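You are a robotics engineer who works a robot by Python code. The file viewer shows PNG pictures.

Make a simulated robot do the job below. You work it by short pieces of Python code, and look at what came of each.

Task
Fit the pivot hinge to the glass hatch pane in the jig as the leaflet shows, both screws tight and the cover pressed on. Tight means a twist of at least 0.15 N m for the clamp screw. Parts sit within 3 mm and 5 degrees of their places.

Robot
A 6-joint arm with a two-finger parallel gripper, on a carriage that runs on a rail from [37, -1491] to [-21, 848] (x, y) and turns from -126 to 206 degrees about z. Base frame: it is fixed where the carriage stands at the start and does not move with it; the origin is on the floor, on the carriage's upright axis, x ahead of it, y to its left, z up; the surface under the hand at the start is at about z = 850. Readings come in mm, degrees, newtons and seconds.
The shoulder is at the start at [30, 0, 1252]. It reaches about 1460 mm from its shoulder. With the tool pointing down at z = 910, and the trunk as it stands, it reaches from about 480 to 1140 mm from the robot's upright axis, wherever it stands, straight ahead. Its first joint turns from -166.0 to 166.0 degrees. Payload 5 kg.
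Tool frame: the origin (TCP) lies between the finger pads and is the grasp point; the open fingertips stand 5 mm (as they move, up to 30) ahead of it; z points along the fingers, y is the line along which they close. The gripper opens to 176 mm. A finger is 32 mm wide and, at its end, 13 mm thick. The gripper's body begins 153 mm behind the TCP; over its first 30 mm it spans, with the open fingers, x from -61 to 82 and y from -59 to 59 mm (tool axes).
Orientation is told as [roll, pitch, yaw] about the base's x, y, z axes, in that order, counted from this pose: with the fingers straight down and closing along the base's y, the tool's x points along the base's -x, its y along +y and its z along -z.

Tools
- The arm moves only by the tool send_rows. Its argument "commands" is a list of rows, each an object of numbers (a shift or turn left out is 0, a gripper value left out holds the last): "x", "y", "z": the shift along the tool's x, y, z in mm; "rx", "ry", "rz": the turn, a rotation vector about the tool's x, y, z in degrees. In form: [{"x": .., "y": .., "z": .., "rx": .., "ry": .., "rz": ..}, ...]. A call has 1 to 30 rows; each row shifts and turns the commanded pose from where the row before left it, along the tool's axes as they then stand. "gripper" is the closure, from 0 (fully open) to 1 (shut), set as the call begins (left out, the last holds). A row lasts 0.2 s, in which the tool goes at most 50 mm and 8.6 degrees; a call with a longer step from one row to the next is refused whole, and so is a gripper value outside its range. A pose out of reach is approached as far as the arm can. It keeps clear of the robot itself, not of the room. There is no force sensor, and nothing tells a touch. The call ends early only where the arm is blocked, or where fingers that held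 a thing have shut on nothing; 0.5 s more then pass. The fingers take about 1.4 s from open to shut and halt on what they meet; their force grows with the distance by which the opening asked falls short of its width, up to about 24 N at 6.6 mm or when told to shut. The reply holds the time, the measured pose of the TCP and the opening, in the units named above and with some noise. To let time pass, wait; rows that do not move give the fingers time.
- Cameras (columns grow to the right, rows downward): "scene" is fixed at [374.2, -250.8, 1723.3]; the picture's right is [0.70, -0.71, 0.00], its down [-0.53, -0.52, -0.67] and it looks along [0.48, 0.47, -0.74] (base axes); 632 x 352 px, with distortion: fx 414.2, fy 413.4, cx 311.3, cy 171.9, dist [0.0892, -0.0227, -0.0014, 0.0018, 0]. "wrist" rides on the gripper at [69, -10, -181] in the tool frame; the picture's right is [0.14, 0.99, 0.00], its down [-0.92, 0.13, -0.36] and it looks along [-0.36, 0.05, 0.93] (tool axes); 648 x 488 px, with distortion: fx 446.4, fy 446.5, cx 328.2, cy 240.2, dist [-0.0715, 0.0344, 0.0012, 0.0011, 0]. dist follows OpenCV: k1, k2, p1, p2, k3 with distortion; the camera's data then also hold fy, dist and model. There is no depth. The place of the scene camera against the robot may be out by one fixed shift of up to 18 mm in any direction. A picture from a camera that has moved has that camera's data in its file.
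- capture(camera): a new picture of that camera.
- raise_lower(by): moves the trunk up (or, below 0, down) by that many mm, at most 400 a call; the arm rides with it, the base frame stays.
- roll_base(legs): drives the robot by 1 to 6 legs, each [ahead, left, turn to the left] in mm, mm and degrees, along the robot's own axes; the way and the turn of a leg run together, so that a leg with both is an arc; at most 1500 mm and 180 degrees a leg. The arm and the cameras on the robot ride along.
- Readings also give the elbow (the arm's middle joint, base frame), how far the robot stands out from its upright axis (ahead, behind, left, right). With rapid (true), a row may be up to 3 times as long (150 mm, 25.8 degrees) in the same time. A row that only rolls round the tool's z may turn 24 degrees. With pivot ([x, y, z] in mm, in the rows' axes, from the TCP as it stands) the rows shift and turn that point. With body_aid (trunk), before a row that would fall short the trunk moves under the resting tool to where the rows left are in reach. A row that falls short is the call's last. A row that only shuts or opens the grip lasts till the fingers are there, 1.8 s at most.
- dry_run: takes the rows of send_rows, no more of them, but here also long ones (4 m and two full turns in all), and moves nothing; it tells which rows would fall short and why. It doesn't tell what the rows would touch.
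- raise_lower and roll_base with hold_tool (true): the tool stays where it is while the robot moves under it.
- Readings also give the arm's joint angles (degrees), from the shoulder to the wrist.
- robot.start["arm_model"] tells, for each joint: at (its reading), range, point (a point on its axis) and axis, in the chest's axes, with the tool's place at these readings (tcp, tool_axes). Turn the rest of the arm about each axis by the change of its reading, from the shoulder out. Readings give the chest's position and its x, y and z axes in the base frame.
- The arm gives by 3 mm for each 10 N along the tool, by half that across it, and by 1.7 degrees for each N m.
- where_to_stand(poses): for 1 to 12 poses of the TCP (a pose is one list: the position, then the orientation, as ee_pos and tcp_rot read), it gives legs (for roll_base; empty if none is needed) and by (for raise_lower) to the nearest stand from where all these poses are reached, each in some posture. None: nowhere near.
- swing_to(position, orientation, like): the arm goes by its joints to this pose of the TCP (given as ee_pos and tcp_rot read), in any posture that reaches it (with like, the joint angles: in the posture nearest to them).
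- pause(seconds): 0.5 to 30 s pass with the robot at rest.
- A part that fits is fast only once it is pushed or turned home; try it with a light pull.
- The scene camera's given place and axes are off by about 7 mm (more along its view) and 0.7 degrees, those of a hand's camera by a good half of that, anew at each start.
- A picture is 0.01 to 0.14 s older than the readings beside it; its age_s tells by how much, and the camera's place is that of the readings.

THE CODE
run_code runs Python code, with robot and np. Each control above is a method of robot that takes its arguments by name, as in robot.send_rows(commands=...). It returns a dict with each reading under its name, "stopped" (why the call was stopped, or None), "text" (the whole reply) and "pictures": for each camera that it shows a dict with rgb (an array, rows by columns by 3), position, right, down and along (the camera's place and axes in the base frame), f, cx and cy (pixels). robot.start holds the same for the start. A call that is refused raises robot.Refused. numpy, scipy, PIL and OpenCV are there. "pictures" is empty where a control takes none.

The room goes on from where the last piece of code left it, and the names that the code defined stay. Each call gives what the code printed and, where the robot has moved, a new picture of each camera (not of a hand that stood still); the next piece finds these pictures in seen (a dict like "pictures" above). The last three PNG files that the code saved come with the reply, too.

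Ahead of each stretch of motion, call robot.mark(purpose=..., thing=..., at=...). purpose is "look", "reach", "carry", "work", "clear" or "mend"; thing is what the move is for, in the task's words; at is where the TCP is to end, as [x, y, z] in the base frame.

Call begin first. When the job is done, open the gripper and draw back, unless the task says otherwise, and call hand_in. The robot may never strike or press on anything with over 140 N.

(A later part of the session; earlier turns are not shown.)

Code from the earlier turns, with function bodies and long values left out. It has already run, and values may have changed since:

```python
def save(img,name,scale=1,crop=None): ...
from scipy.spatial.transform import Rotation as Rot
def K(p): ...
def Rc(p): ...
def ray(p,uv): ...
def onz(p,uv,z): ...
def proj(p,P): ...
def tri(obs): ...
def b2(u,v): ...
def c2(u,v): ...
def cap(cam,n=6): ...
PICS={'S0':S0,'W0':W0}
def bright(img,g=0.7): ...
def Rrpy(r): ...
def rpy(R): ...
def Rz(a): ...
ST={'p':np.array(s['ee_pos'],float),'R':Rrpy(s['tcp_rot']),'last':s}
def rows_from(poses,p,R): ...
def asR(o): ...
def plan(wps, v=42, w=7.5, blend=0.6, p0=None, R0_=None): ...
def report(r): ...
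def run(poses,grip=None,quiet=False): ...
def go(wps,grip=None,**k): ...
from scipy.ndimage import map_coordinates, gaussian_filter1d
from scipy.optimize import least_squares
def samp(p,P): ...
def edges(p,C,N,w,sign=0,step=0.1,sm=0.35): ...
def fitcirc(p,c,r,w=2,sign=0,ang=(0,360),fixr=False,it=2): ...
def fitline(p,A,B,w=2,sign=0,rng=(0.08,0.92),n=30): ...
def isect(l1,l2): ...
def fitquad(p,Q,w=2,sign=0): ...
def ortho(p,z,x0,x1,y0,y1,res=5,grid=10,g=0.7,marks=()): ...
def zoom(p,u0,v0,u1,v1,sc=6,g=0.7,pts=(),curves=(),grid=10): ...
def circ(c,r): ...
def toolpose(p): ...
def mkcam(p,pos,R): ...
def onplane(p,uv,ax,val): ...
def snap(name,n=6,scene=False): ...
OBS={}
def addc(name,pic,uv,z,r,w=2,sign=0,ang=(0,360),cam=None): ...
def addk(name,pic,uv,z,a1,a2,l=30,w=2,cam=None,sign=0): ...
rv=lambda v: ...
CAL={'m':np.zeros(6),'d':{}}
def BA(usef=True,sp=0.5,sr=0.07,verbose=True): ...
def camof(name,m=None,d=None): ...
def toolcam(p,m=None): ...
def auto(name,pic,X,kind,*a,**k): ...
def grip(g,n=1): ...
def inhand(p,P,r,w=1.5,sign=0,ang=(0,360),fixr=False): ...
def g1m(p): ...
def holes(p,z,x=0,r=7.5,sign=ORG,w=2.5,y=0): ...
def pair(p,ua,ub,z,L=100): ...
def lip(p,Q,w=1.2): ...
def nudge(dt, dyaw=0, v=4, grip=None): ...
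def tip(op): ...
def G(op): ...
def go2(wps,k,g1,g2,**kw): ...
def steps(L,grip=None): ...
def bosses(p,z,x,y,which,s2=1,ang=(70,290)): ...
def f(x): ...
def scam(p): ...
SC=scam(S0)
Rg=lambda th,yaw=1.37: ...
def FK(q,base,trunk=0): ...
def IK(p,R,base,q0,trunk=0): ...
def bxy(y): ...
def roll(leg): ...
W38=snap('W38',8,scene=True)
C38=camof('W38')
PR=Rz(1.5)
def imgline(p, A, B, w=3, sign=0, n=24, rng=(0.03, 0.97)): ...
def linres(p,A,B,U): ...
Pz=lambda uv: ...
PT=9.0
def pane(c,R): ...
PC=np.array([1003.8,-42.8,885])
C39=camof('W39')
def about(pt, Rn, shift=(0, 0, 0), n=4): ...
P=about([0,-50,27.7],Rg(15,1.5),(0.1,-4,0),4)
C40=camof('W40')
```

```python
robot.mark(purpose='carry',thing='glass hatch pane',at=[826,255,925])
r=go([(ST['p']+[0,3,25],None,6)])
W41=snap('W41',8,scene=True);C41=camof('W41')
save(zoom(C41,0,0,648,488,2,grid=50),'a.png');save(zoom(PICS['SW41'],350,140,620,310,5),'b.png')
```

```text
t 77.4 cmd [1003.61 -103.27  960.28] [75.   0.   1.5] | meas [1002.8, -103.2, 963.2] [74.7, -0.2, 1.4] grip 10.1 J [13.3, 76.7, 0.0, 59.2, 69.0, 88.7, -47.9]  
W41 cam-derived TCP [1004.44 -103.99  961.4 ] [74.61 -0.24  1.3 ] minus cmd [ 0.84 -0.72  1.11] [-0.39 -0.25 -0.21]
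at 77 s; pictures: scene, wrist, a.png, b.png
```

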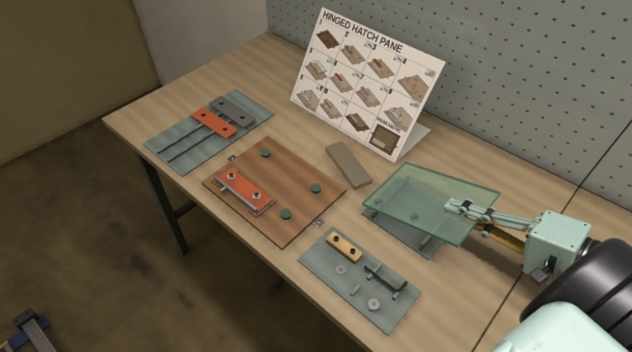

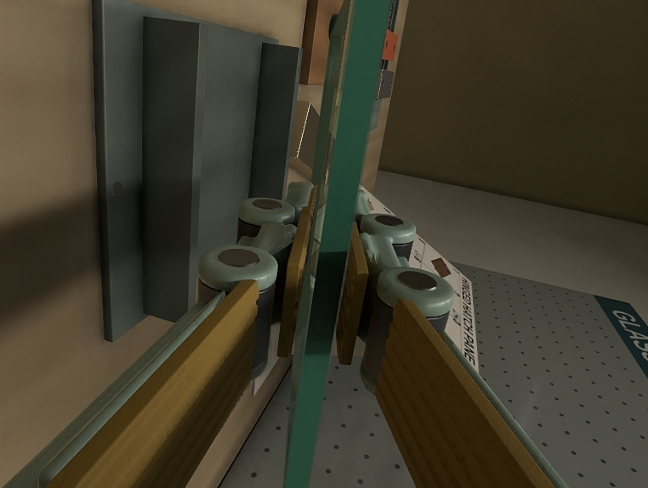

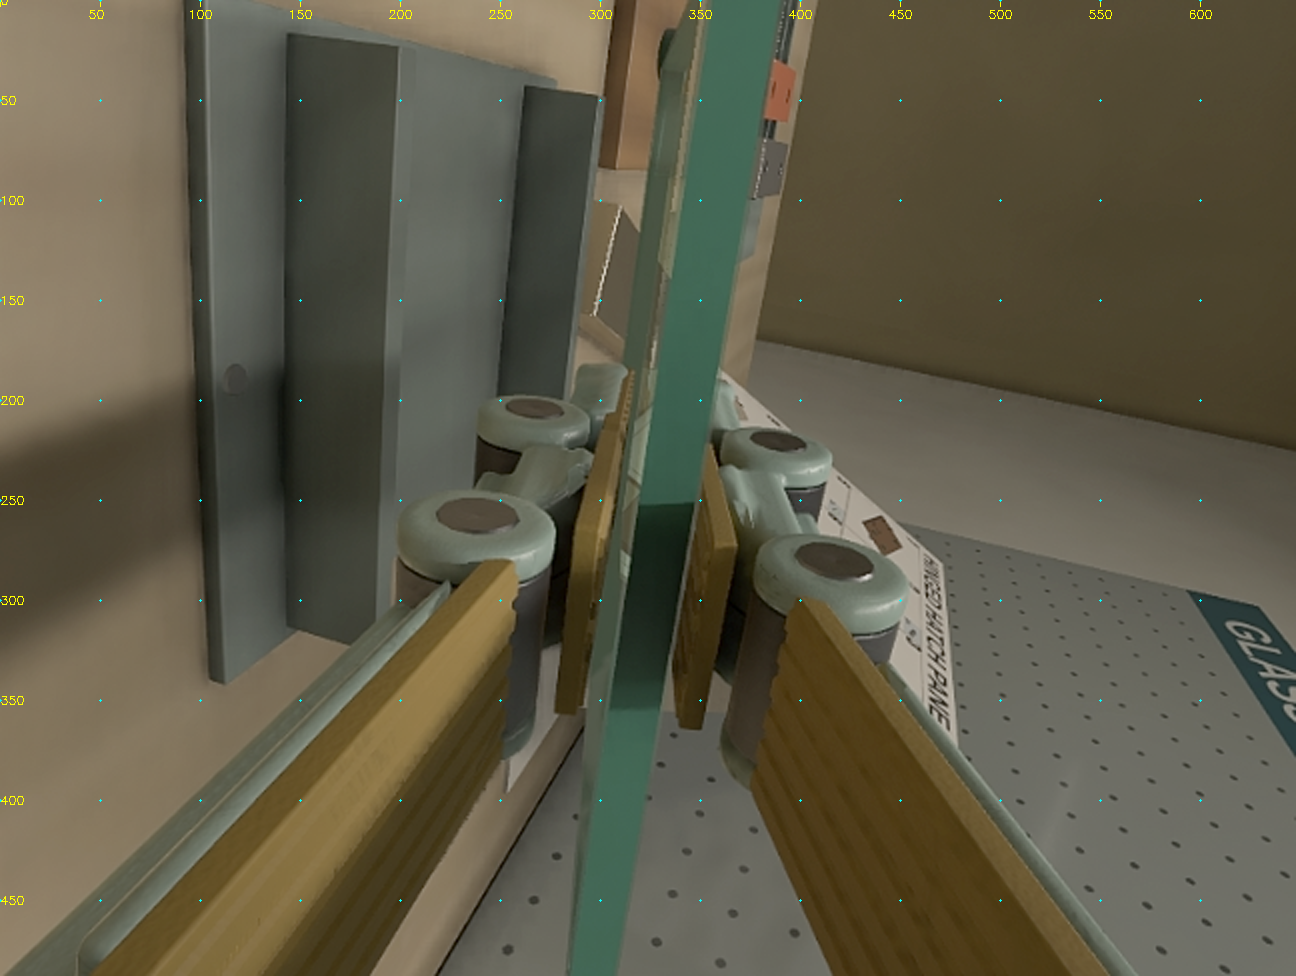

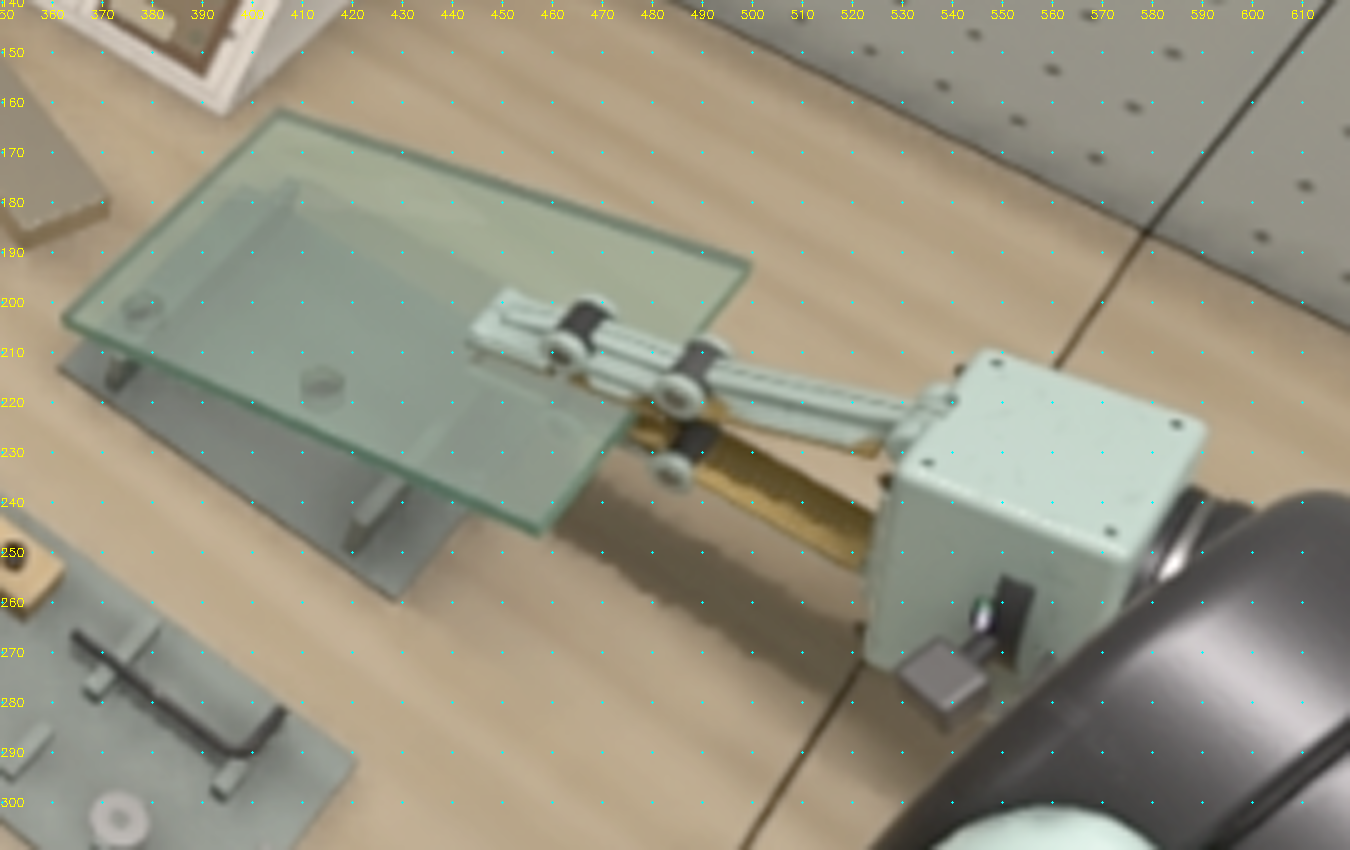

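```python
def corner(n): return np.array([-95 if n[0]=='N' else 95,125 if n[1]=='L' else -125,PT if n[2]=='t' else 0.])
def fitpane(views,c,R,it=3,w0=4,prior=(5,2)):
    c0,R0_=c.copy(),R.copy()
    for k in range(it):
        D=[]
        for cam,eds,wt in views:
            for e in eds:
                a,b=corner(e[0]),corner(e[1]);U=imgline(cam,R@a+c,R@b+c,w0 if k==0 else 1.5,rng=e[2] if len(e)>2 else (0.04,0.96))
                if len(U): D.append((cam,a,b,U,wt))
        def f(x,sp=False):
            Q=rv(x[3:])@R0_;r=[linres(cam,Q@a+c0+x[:3],Q@b+c0+x[:3],U)*wt for cam,a,b,U,wt in D]
            return r if sp else np.r_[np.concatenate(r),x[:3]/prior[0]*0.3,x[3:]/prior[1]*0.3]
        o=least_squares(f,np.r_[c-c0,Rot.from_matrix(R@R0_.T).as_rotvec(degrees=True)],loss='cauchy',f_scale=0.5 if k else 1.5);c=c0+o.x[:3];R=rv(o.x[3:])@R0_
    print('c',c,'rpy',Rot.from_matrix(R).as_euler('xyz',degrees=True),'res',[(round(float(np.median(r)),2),round(float(np.std(r)),2)) for r in f(o.x,True)])
    return c,R
SE=[('NLb','NRb'),('FLt','FRt'),('NLt','FLt'),('NRb','FRb',(0.03,0.35,0.75,0.97))]
fitpane([(scam(PICS['SW35']),SE,1)],PC,PR,w0=2)
S41=scam(PICS['SW41'])
R_=Rz(1.4)@rv([-17.5,0,0]);c_=C41['tcp']+C41['Rt']@[0,-6.5,69]
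c_,R_=fitpane([(S41,SE,1)],c_,R_,w0=3)
WE=[('NRb','FRb',(0.1,0.38,0.6,0.9)),('NRt','FRt',(0.1,0.38,0.6,0.9)),('NLb','FLb',(0.02,0.7)),('NLb','NRb',(0.02,0.5))]
c_,R_=fitpane([(S41,SE,1),(C41,WE,1)],c_,R_,w0=4)
print('in hand',C41['Rt'].T@(c_-C41['tcp']),C41['Rt'].T@R_)
save(zoom(C41,250,0,450,300,4,curves=pane(c_,R_)[:2],grid=50),'a.png');save(zoom(S41,350,140,620,310,5,curves=pane(c_,R_)),'b.png')
```

```text
c [1016.64  -38.38  871.95] rpy [0.13 1.08 1.67] res [(0.01, 0.06), (-0.0, 0.05), (0.03, 0.59), (-0.02, 0.14)]
c [1012.2   -30.31  928.82] rpy [-15.85   1.43   1.08] res [(-0.01, 0.07), (0.01, 0.07), (0.04, 0.46), (0.03, 0.52)]
c [1012.08  -30.19  929.36] rpy [-15.31   1.12   1.26] res [(-0.05, 0.11), (0.28, 0.2), (0.28, 0.2), (-0.0, 0.52), (-0.14, 1.04), (-0.03, 0.94), (-1.08, 0.81), (-0.62, 0.5)]
in hand [ -9.17 -11.39  79.48] [[-1.    0.01 -0.02]
 [-0.02  0.    1.  ]
 [ 0.01  1.   -0.  ]]
at 77 s; pictures: a.png, b.png
```

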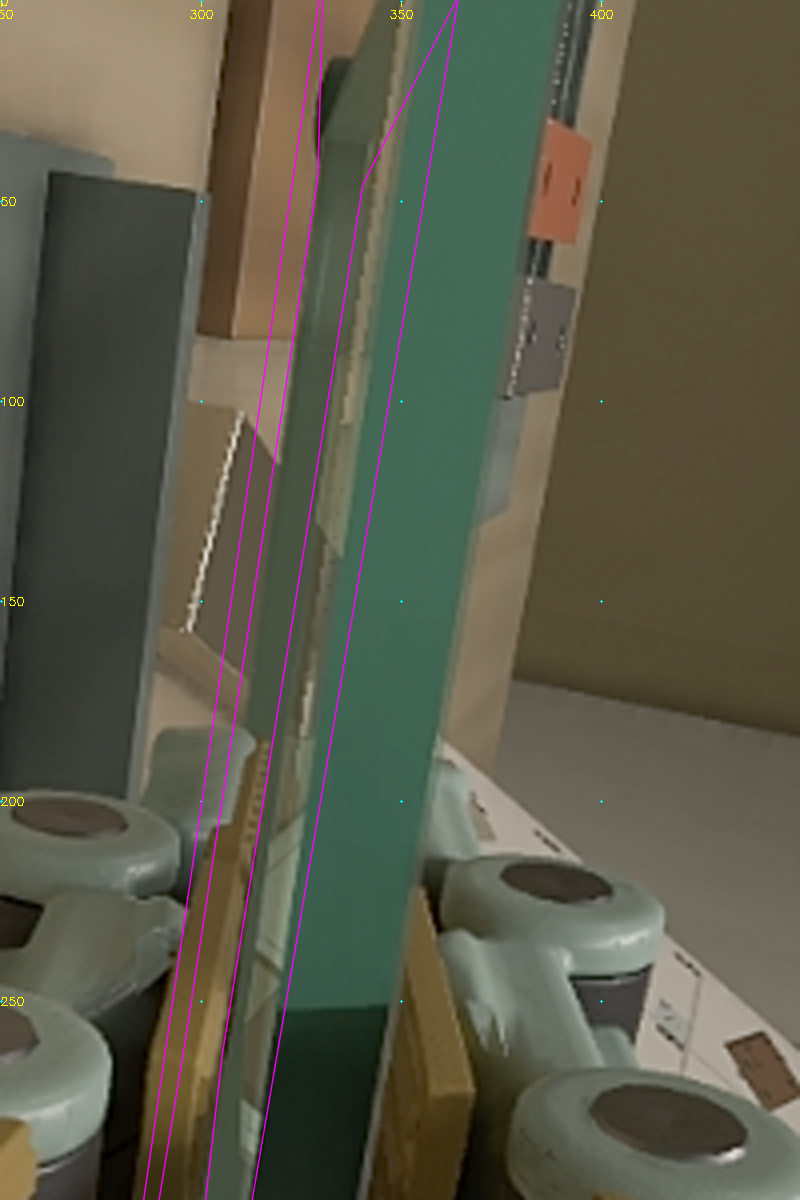

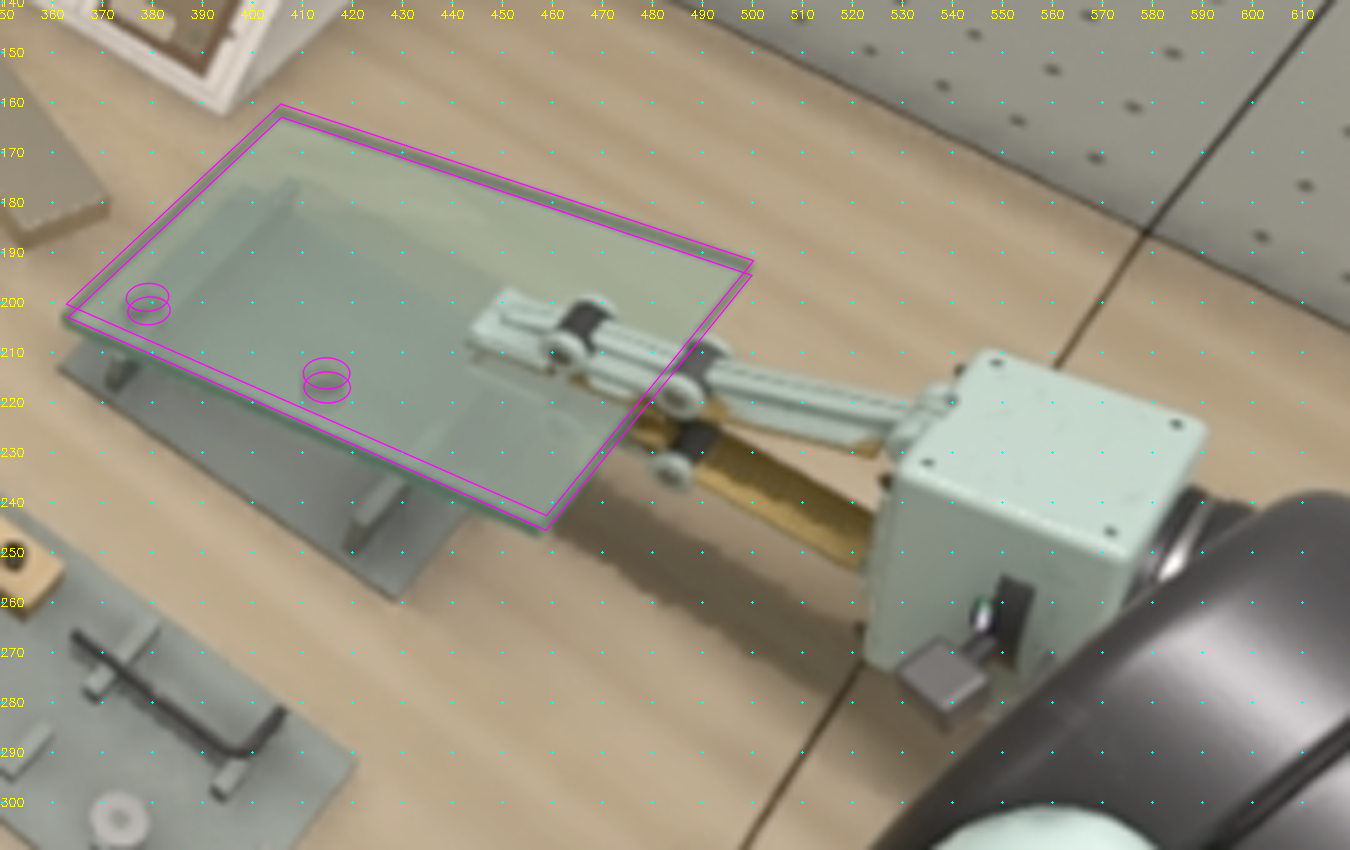

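```python
def imgline(p,A,B,w=3,sign=0,n=24,rng=(0.03,0.97),inside=None):
    u=np.concatenate([np.linspace(x,y,n) for x,y in np.reshape(rng,(-1,2))]);A=np.array(A,float);B=np.array(B,float)
    U=proj(p,A+(B-A)*u[:,None]);D=proj(p,A+(B-A)*(u[:,None]+1e-3))-U;D/=np.linalg.norm(D,axis=1)[:,None];N=np.c_[-D[:,1],D[:,0]]
    if inside is not None: N=N*np.sign(((proj(p,inside)-U)*N).sum(1))[:,None]
    t=np.arange(-w-2,w+2.01,0.2);Q=U[:,None]+N[:,None]*t[None,:,None];im=p['rgb'].astype(float)
    I=np.stack([map_coordinates(im[...,c],[Q[...,1],Q[...,0]],order=1,cval=np.nan) for c in range(3)],-1)
    Gd=gaussian_filter1d(I,3,axis=1,order=1);g=np.linalg.norm(Gd,axis=2) if not np.ndim(sign) else np.maximum(Gd@np.array(sign,float),0)
    ok=~np.isnan(g).any(1);g=np.nan_to_num(g)*(np.abs(t)<=w);i=g.argmax(1).clip(1,len(t)-2);k=np.arange(len(i))
    den=g[k,i-1]-2*g[k,i]+g[k,i+1];o=t[i]+0.2*np.where(den<0,0.5*(g[k,i-1]-g[k,i+1])/np.where(den<0,den,1),0)
    return (U+N*o[:,None])[ok&(np.abs(o)<w-0.15)]
def fitpane(views,c,R,it=3,w0=4,prior=(5,2)):
    c0,R0_=c.copy(),R.copy()
    for k in range(it):
        D=[]
        for cam,eds,wt in views:
            for e in eds:
                a,b=corner(e[0]),corner(e[1]);ins=corner(e[3]) if len(e)>3 else np.array([0,0,4.5])
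                U=imgline(cam,R@a+c,R@b+c,w0 if k==0 else 1.5,[-1,0,0],rng=e[2] if len(e)>2 else (0.04,0.96),inside=R@ins+c)
                if len(U): D.append((cam,a,b,U,wt))
        def f(x,sp=False):
            Q=rv(x[3:])@R0_;r=[linres(cam,Q@a+c0+x[:3],Q@b+c0+x[:3],U)*wt for cam,a,b,U,wt in D]
            return r if sp else np.r_[np.concatenate([np.sign(q)*0.5*np.sqrt(np.log1p((q/0.5)**2)) for q in r]),x[:3]/np.array(prior[0]),x[3:]/np.array(prior[1])]
        o=least_squares(f,np.r_[c-c0,Rot.from_matrix(R@R0_.T).as_rotvec(degrees=True)]);c=c0+o.x[:3];R=rv(o.x[3:])@R0_
    print('c',c,'rpy',Rot.from_matrix(R).as_euler('xyz',degrees=True),'res',[(round(float(np.median(r)),2),round(float(np.std(r)),2)) for r in f(o.x,True)])
    return c,R
fitpane([(scam(PICS['SW35']),SE,1)],PC,PR,w0=2,prior=((5,5,0.05),(0.01,0.01,2)))
R_=Rz(1.4)@rv([-17.5,0,0]);c_=C41['tcp']+C41['Rt']@[0,-6.5,69]
def f(x):
    Q=rv(x[3:])@R_;T=lambda n:Q@corner(n)+c_+x[:3]
    return np.r_[proj(C41,T('NLb'))-[331,35.3],proj(C41,T('NLt'))-[341.8,36.5],linres(C41,T('NRb'),T('FRb'),[(355.3,0),(320.3,252),(287,487)]),linres(C41,T('NRt'),T('FRt'),[(388.5,0),(346.3,252),(307,487)]),linres(C41,T('NLb'),T('FLb'),[(311.3,172)]),x[:3]/5,x[3:]/[3,3,0.3]]
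o=least_squares(f,np.zeros(6));print(o.x,o.fun);c_=c_+o.x[:3];R_=rv(o.x[3:])@R_
WE=[('NRb','FRb',(0.1,0.38,0.6,0.9),'NRt'),('NRt','FRt',(0.1,0.38,0.6,0.9),'NRb'),('NLb','FLb',(0.15,0.6),'NLt')]
c_,R_=fitpane([(S41,SE,1),(C41,WE,1)],c_,R_,w0=2.5)
HC=C41['Rt'].T@(c_-C41['tcp']);HR=C41['Rt'].T@R_;print('in hand',HC,Rot.from_matrix(HR@Rrpy([90,0,0])).as_rotvec(degrees=True))
save(zoom(C41,250,0,450,300,4,curves=pane(c_,R_)[:2],grid=50),'a.png');save(zoom(S41,350,140,620,310,5,curves=pane(c_,R_)),'b.png')
```

```text
c [1003.13  -42.74  885.  ] rpy [ 0.   -0.    1.85] res [(0.1, 0.15), (-0.17, 0.13), (-1.03, 0.09), (0.06, 0.23)]
[ 1.61 11.76 -2.25  0.68 -0.34 -0.03] [-0.73 -0.34 -0.25  0.16 -0.17 -1.34 -1.01  0.56  1.05  0.87  1.03  0.32  2.35 -0.45  0.23 -0.11 -0.09]
c [1002.86  -31.72  935.37] rpy [-16.8   -0.44   0.86] res [(0.05, 0.16), (-0.04, 0.08), (-0.1, 0.12), (0.17, 0.23), (-0.56, 0.49), (0.35, 0.35), (0.02, 0.2)]
in hand [ 0.06 -5.91 76.6 ] [ 1.41 -0.47 -0.07]
at 77 s; pictures: a.png, b.png
```

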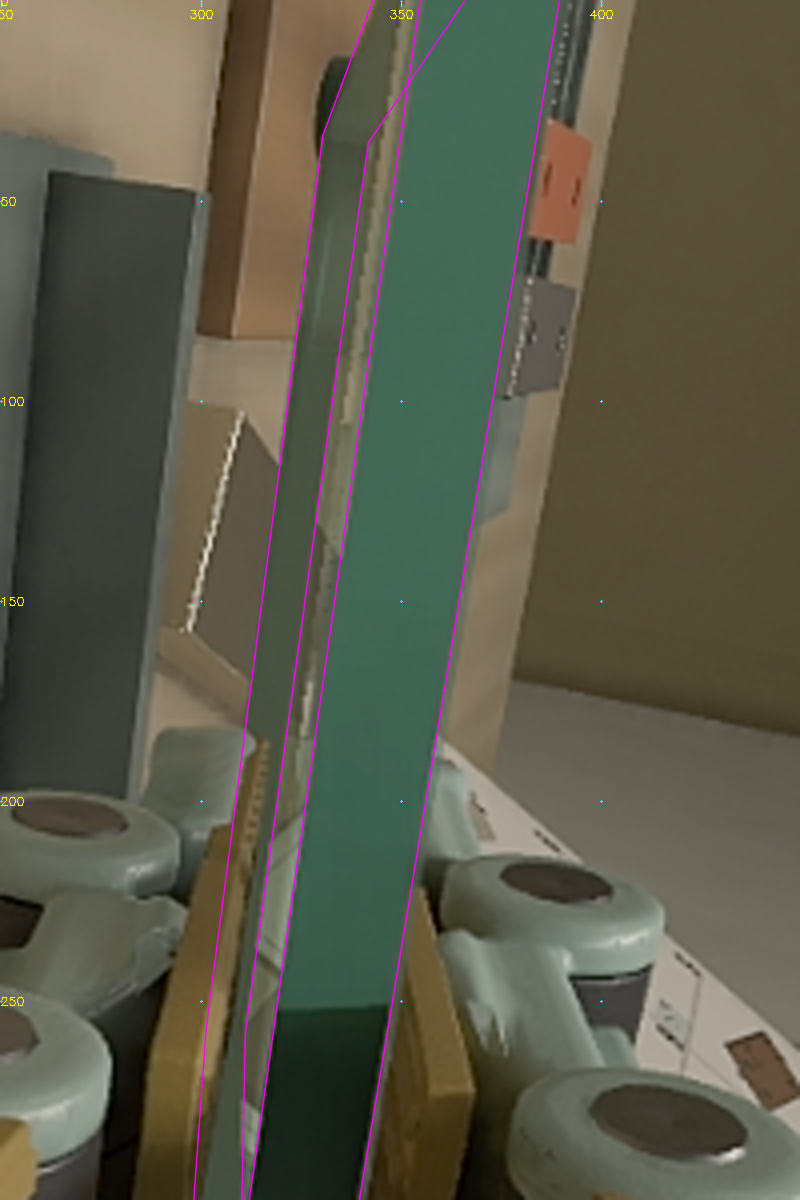

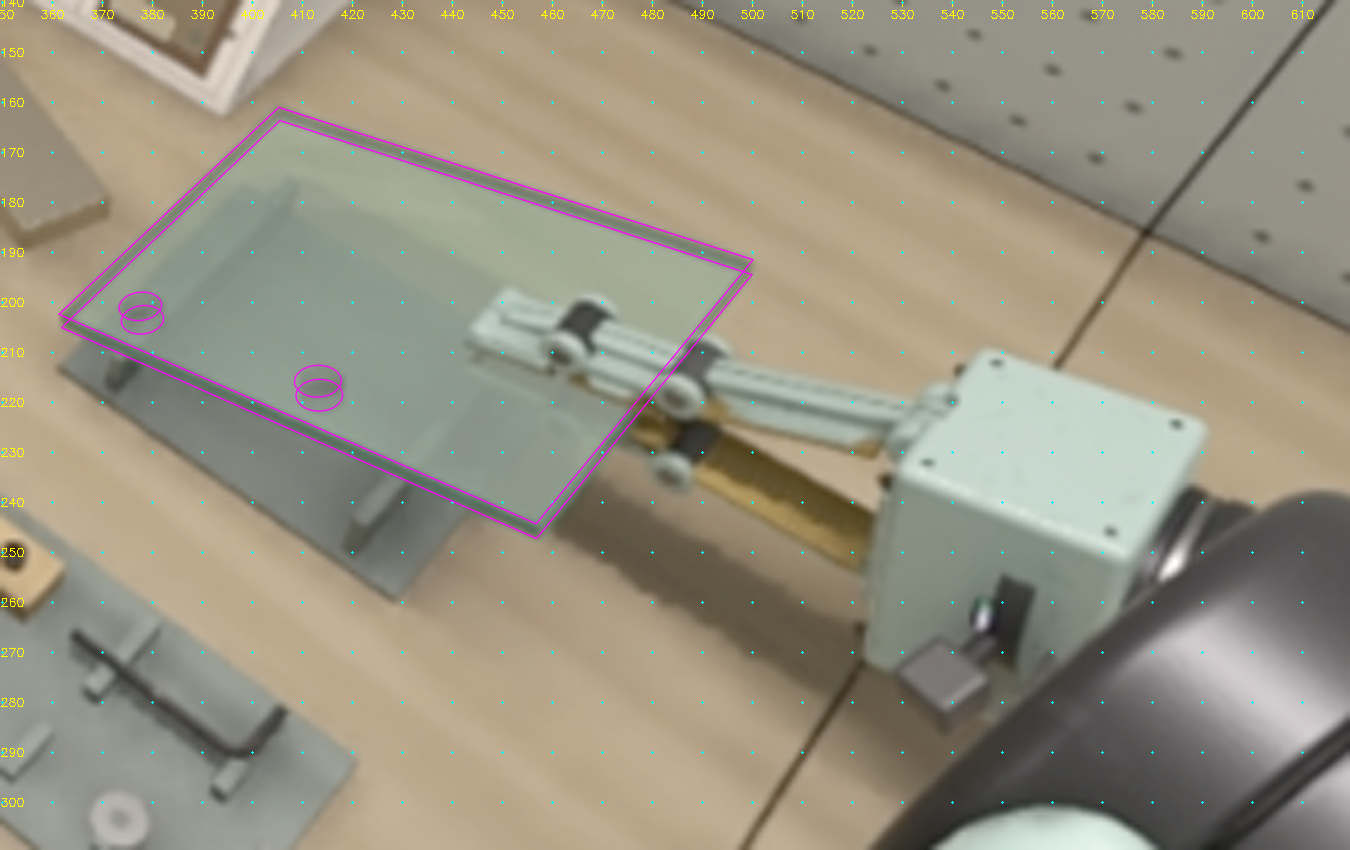

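```python
r=go([(ST['p']+[-10,5,30],None,12)])
r=roll([-8.7,350,0])
W42=snap('W42',6,scene=True);C42=camof('W42');S42=scam(PICS['SW42'])
c_=C42['tcp']+C42['Rt']@HC;R_=C42['Rt']@HR
save(zoom(C42,0,0,648,488,2,curves=pane(c_,R_)[:2],grid=50),'a.png')
```

```text
t 79.1 cmd [993.61 -98.27 990.28] [75.   0.   1.5] | meas [993.5, -97.3, 991.7] [74.8, 0.2, 1.8] grip 10.1 J [13.0, 73.9, 0.0, 62.4, 69.0, 88.8, -47.9]  
clock: 81.8
ee_pos: [985.9, 243.6, 992.0]
tcp_rot: [74.8, 0.2, 1.2]
grip_width: 10.1
joint angles: [13.0, 73.9, 0.0, 62.6, 69.1, 88.7, -48.0]
elbow: [644.8, 4.6, 1391.4]
trunk travel left (down, up): [-219.0, 131.0]
robot x, y, heading: [-5.6, 152.7, -0.1]
stands out: [1057.0, 247.0, 931.0, 1876.0]
chest position: [-4.0, 151.6, 1251.5]
chest axes: [[1.0, -0.0054, -0.0004], [0.0054, 1.0, -0.0001], [0.0004, 0.0001, 1.0]]
pred [983.71 249.23 988.88] meas [986.88 243.51 991.61] dyaw 0.395340878640268 rot meas-cmd [-0.16  0.26 -0.42]
W42 cam-derived TCP [987.86 243.42 991.22] [74.84  0.26  1.08] minus cmd [ 2.57 -2.95  0.94] [-0.16  0.26 -0.02]
at 82 s; pictures: scene, wrist, a.png
```

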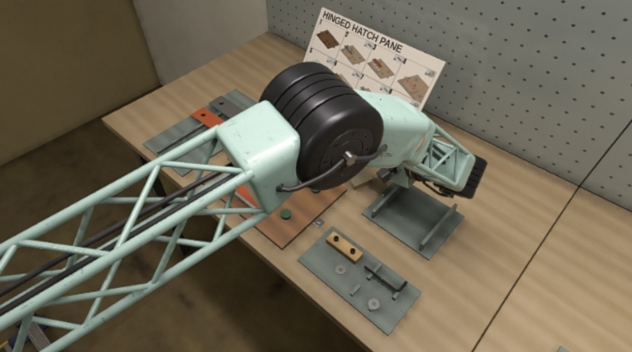

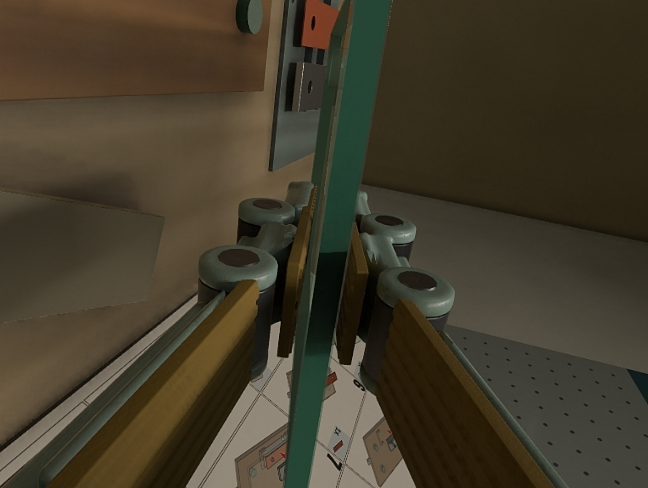

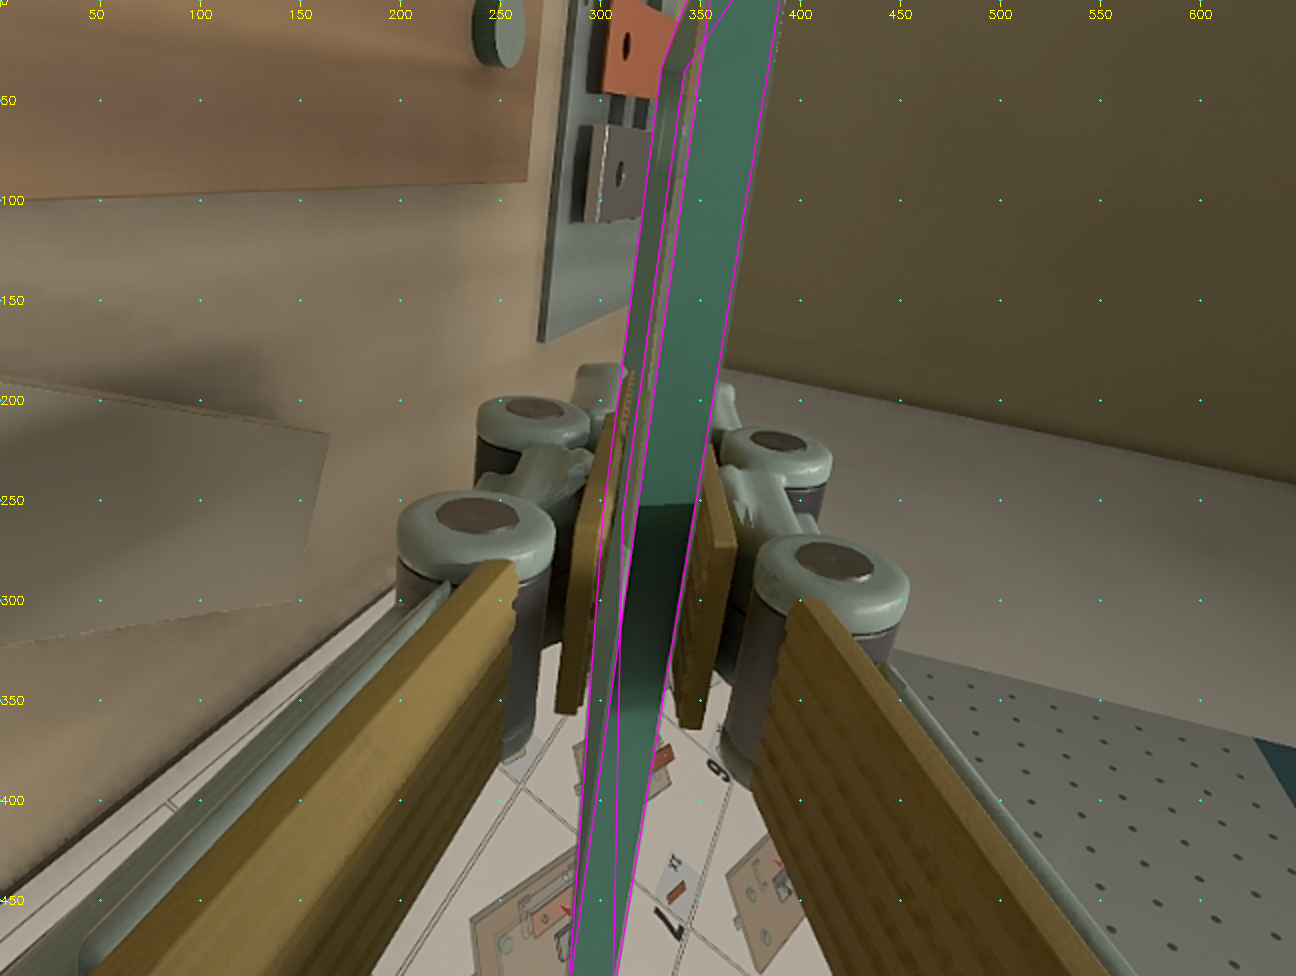

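```python
HB=np.array([-69.7,93.3,0]);HA=np.array([-69.7,-6.7,0])
def pane(c,R):
    B=np.array([[-95,-125,0],[95,-125,0],[95,125,0],[-95,125,0],[-95,-125,0]],float);T=lambda P:np.array(P)@R.T+c
    return [T(B),T(B+[0,0,PT])]+[T(circ(h+[0,0,z],10.3)) for h in (HB,HA) for z in (0,PT)]
# bosses now, from W31
for n in ('pad1',): auto(n,'W31',CAL['X'][n],'c',14,2.5,[1,-1.3,0])
auto('bA2','W31',CAL['X']['bA'],'c',4.1,1.8,1);auto('bB2','W31',CAL['X']['bB'],'c',4.1,1.8,1)
def toolfor(hole,tilt,yaw=1.4):
    R=Rz(yaw)@rv([-tilt,0,0]);c=np.array(hole,float)-R@HB;Rt=R@HR.T;return c-Rt@HC,Rt
for by in (152,265,340):
    p_,R_=toolfor([752.7,412,902],14)
    q,e=IK(p_,R_,bxy(by),ST['last']['joint angles']);F=FK(q,bxy(by))[0];print(by,p_,q,F[3],proj(SC,F[[1,3,4,5]]).ravel())
F=FK(ST['last']['joint angles'],bxy(152))[0];print('now',proj(SC,F[[3,4,5]]).ravel())
for tilt,z in ((14,902),(12,885),(12,878),(11,877),(10,876)):
    p_,R_=toolfor([752.7,412,z],tilt)
    print(tilt,z,p_,'body',p_+R_@[0,-59,-153],'kn',p_+R_@[0,-33,-17],'tip',p_+R_@[0,-18,29])
addc('screwA','W17',np.array([313.5,315]),880,6.5,1.0,0,(-80,80),cam=camof('W17'));addc('screwA','W36',np.array(c2(52,341)),880,6.5,1.0,0,(100,260),cam=camof('W36'));print(tri([(camof(k[1]),v) for k,v in OBS.items() if k[0]=='screwA']))
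```

```text
pad1 W31 [772.39 222.25 870.32] r 13.87 e 0.06 moved [-0.6   0.83]
bA2 W31 [754.66 312.3  886.65] r 4.10 e 0.03 moved [ 0.99 -1.01]
bB2 W31 [752.82 412.47 886.35] r 4.07 e 0.03 moved [0.98 0.3 ]
152 [827.08 249.77 947.04] [ 15.64  69.39   0.    88.5   69.16  84.76 -68.69] [ 627.03  -16.11 1438.51] [-314.67  514.29  321.21  104.66  379.89  151.25  409.33  232.99]
265 [827.08 249.77 947.04] [ 22.67  71.2    0.    81.9   62.59  89.38 -65.51] [ 604.25   22.44 1418.77] [-332.01  415.12  281.97  112.59  357.82  155.08  409.33  232.99]
340 [827.08 249.77 947.04] [ 26.96  72.96   0.    75.96  58.89  93.23 -62.89] [ 586.93   52.48 1399.32] [-340.51  360.61  254.36  120.68  340.71  158.86  409.33  232.99]
now [316.   120.27 392.03 126.67 456.74 170.52]
14 902 [827.08 249.77 947.04] body [832.22  87.67 922.81] kn [827.76 225.99 918.54] tip [826.22 274.13 923.15]
12 885 [827.12 248.3  924.29] body [832.23  87.14 894.41] kn [827.77 225.53 894.97] tip [826.24 273.48 901.26]
12 878 [827.12 248.3  917.29] body [832.23  87.14 887.41] kn [827.77 225.53 887.97] tip [826.24 273.48 894.26]
11 877 [827.13 247.64 913.39] body [832.24  87.03 880.71] kn [827.77 225.39 883.69] tip [826.25 273.22 890.81]
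10 876 [827.15 247.03 909.49] body [832.24  87.01 874.  ] kn [827.78 225.3  879.4 ] tip [826.25 273.   887.36]
screwA W17 [800.17  77.81 880.  ] r 6.44 e 0.03 moved [-0.2  2.3]
screwA W36 [801.03  77.44 880.  ] r 6.56 e 0.04 moved [-2.23  0.62]
(array([800.6 ,  77.56, 879.46]), [0.56, 0.47])
at 82 s; pictures: none, as the robot has not moved
```

```python
ST['p']=ST['p']+[1.6,-2.8,0.6]
p_,R_=toolfor([752.7,412,902],13.7)
r=go([(p_+[25,0,14],R_,32),(p_,R_,14)])
W43=snap('W43',10,scene=True);C43=camof('W43');S43=scam(PICS['SW43'])
BA_,BB_=np.array([754.5,312.2,886.5]),np.array([752.5,412.2,886.5])
def jigcurves():
    X=CAL['X'];cs=[circ(X[n],14) for n in ('pad1','pad2','pad3')]
    for b in (BA_,BB_): cs+=[circ(b,7),circ(b-[0,0,7.7],10),circ(b-[0,0,16.5],10)]
    return cs
c_=C43['tcp']+C43['Rt']@HC;R_=C43['Rt']@HR
save(np.rot90(zoom(C43,110,0,400,200,6,curves=pane(c_,R_)+jigcurves(),grid=20)).copy(),'a.png')
save(np.rot90(zoom(C43,110,0,400,200,6,grid=20)).copy(),'b.png')
```

```text
t 83.8 cmd [827.09 249.54 946.18] [77.71  0.18  1.84] | meas [825.8, 248.8, 948.3] [77.5, 0.7, 2.1] grip 10.1 J [15.4, 69.3, 0.0, 88.6, 68.8, 85.0, -68.4]  
W43 cam-derived TCP [825.54 248.34 949.57] [77.48  0.54  2.13] minus cmd [-1.55 -1.2   3.39] [-0.25  0.36  0.28]
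at 84 s; pictures: scene, wrist, a.png, b.png
```

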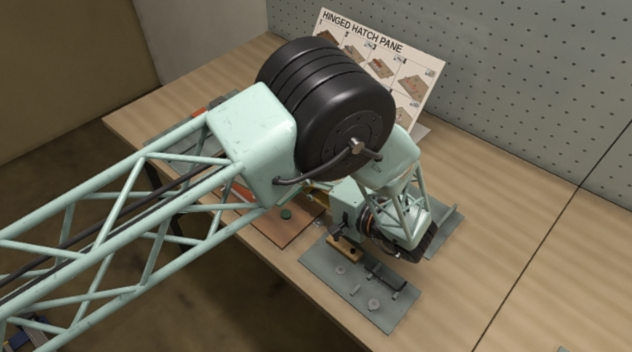

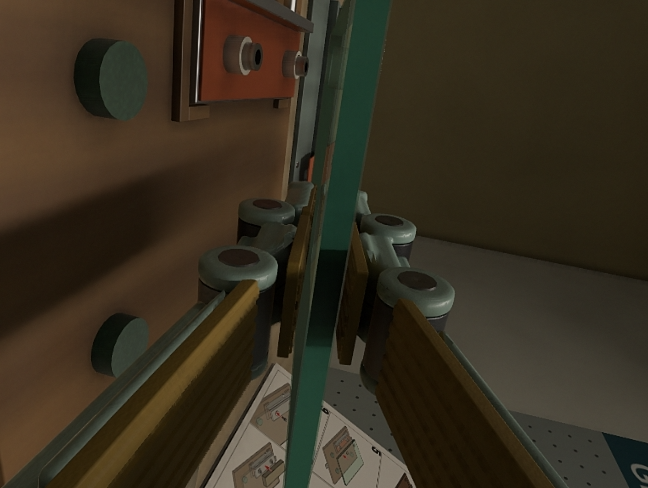

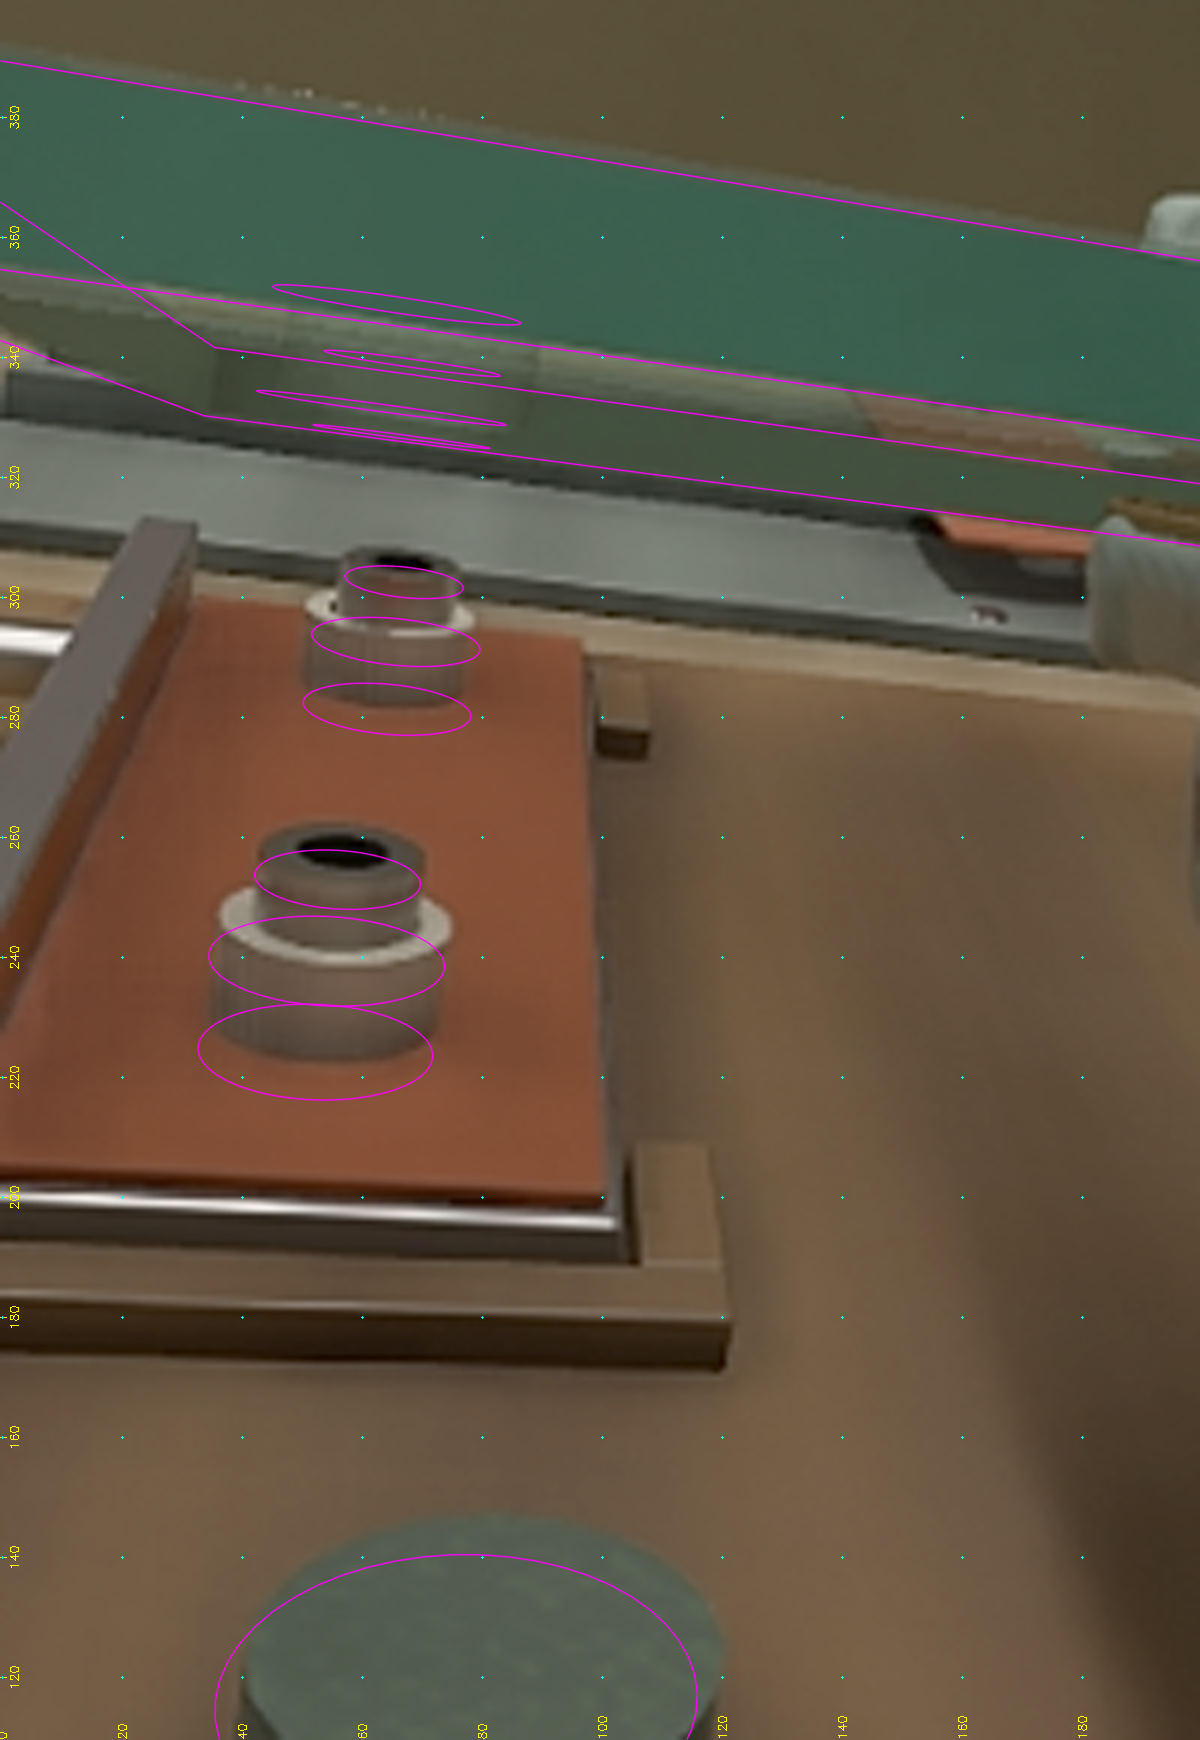

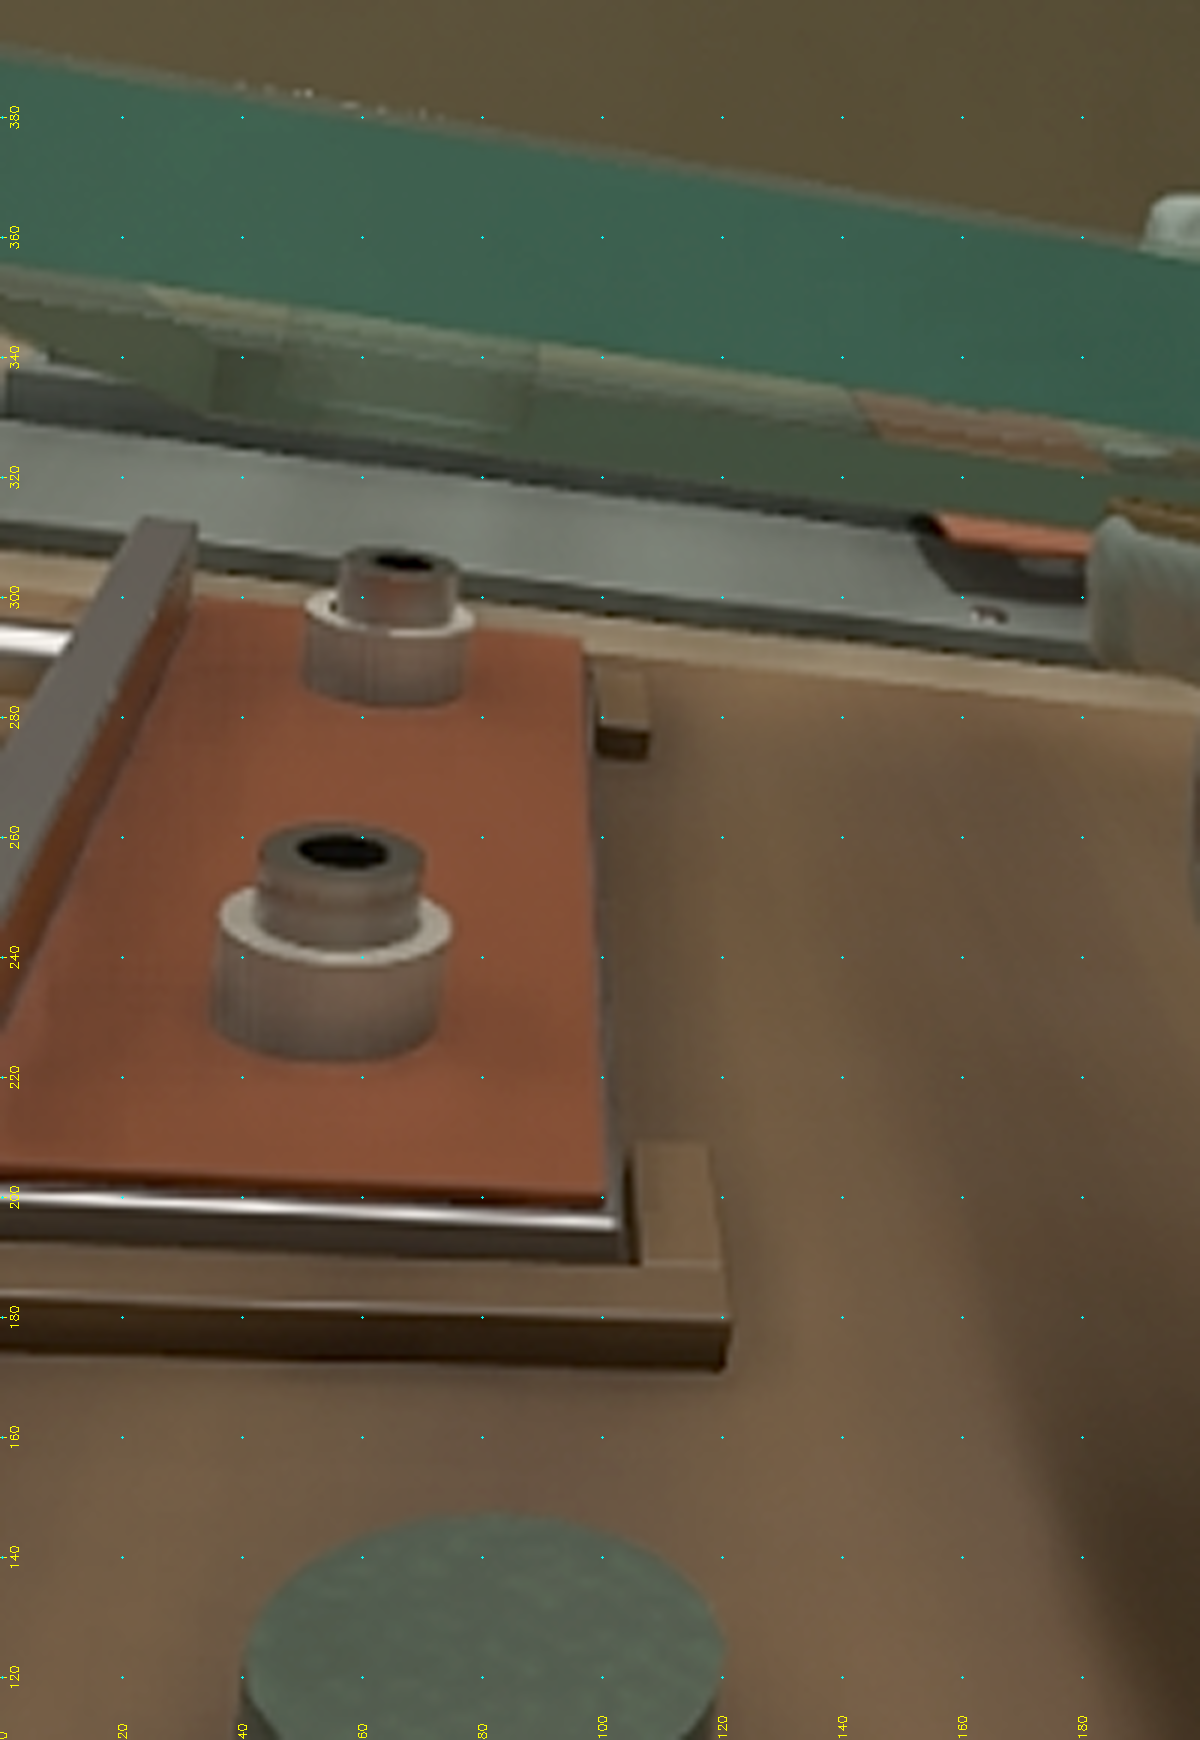

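```python
def imgcirc(p,c,r,w=3,sign=0,ang=(0,360),R=np.eye(3),step=8):
    a=np.radians(np.concatenate([np.arange(x,y,step) for x,y in np.reshape(ang,(-1,2))]));F=lambda a:np.array(c)+r*np.c_[np.cos(a),np.sin(a),0*a]@R.T
    P=F(a);U=proj(p,P);D=proj(p,F(a+1e-3))-U;D/=np.linalg.norm(D,axis=1)[:,None];N=np.c_[-D[:,1],D[:,0]];N*=np.sign(((U-proj(p,c))*N).sum(1))[:,None]
    t=np.arange(-w-2,w+2.01,0.1);Q=U[:,None]+N[:,None]*t[None,:,None];im=p['rgb'].astype(float)
    I=np.stack([map_coordinates(im[...,k],[Q[...,1],Q[...,0]],order=1,cval=np.nan) for k in range(3)],-1)
    Gd=gaussian_filter1d(I,6,axis=1,order=1);g=np.linalg.norm(Gd,axis=2) if not np.ndim(sign) else np.maximum(Gd@np.array(sign,float),0)
    ok=~np.isnan(g).any(1);g=np.nan_to_num(g)*(np.abs(t)<=w);o=t[g.argmax(1)];ok&=np.abs(o)<w-0.15
    return P[ok],(U+N*o[:,None])[ok],N[ok]
def locate(name,feats,d0=None,ws=(5,2,1.5),sp=2,sr=0.15):
    d=np.array(CAL['d'].get(name,np.zeros(6)) if d0 is None else d0,float)
    for w in ws:
        D=[imgcirc(camof(name,None,d),c,r,min(w,2.0) if r<5 else w,sg,ang) for c,r,sg,ang in feats];D=[x for x in D if len(x[0])>1]
        def f(x,s_=False):
            cam=camof(name,None,x);r=[((proj(cam,P)-U)*N).sum(1) for P,U,N in D]
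            return r if s_ else np.r_[np.concatenate([np.sign(q)*np.sqrt(np.log1p((q/0.6)**2)) for q in r]),x[:3]/sp,x[3:]/sr]
        d=least_squares(f,d).x
    CAL['d'][name]=d;c=camof(name)
    print(name,'d',d,'tcp',c['tcp'],rpy(c['Rt']),'minus cmd',c['tcp']-PICS[name]['cmd'][0],Rot.from_matrix(c['Rt']@PICS[name]['cmd'][1].T).as_rotvec(degrees=True),'res',[(len(r),round(float(np.median(np.abs(r))),2)) for r in f(d,True)]);return c
X=CAL['X'];GR=[1,-1.3,0];UP=[1,1,1]
FE=[(X['pad1'],13.9,GR,(0,360)),(X['pad2'],13.9,GR,(95,270)),(BA_,4.1,UP,(0,360)),(BB_,4.1,UP,(0,360))]
C43=locate('W43',FE,[-1.3,0,-2.5,0,0,0])
def enh(p,u0,v0,u1,v1,sc=10,lo=2,hi=98,**k):
    q=dict(p);im=p['rgb'].astype(float);a,b=np.percentile(im[v0:v1,u0:u1],(lo,hi));q['rgb']=np.clip((im-a)/(b-a)*255,0,255).astype(np.uint8);return zoom(q,u0,v0,u1,v1,sc,1,**k)
c_=C43['tcp']+C43['Rt']@HC;R_=C43['Rt']@HR;print('holes',c_+R_@HB,c_+R_@HA)
save(np.rot90(zoom(C43,70,0,320,130,6,curves=jigcurves(),grid=20)).copy(),'a.png')
save(np.vstack([np.rot90(enh(C43,320,20,360,110,14,5,90)),np.rot90(enh(C43,320,20,360,110,14,5,90,curves=pane(c_,R_)))]),'b.png')
```

```text
W43 d [-0.9  -1.09 -2.74  0.05  0.11 -0.5 ] tcp [824.64 247.25 946.83] [77.53  0.65  1.63] minus cmd [-2.45 -2.29  0.65] [-0.19  0.47 -0.21] res [(45, 0.11), (22, 0.08), (43, 0.23), (41, 0.28)]
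holes [750.5  409.84 902.72] [752.7  312.79 926.7 ]
at 84 s; pictures: a.png, b.png
```

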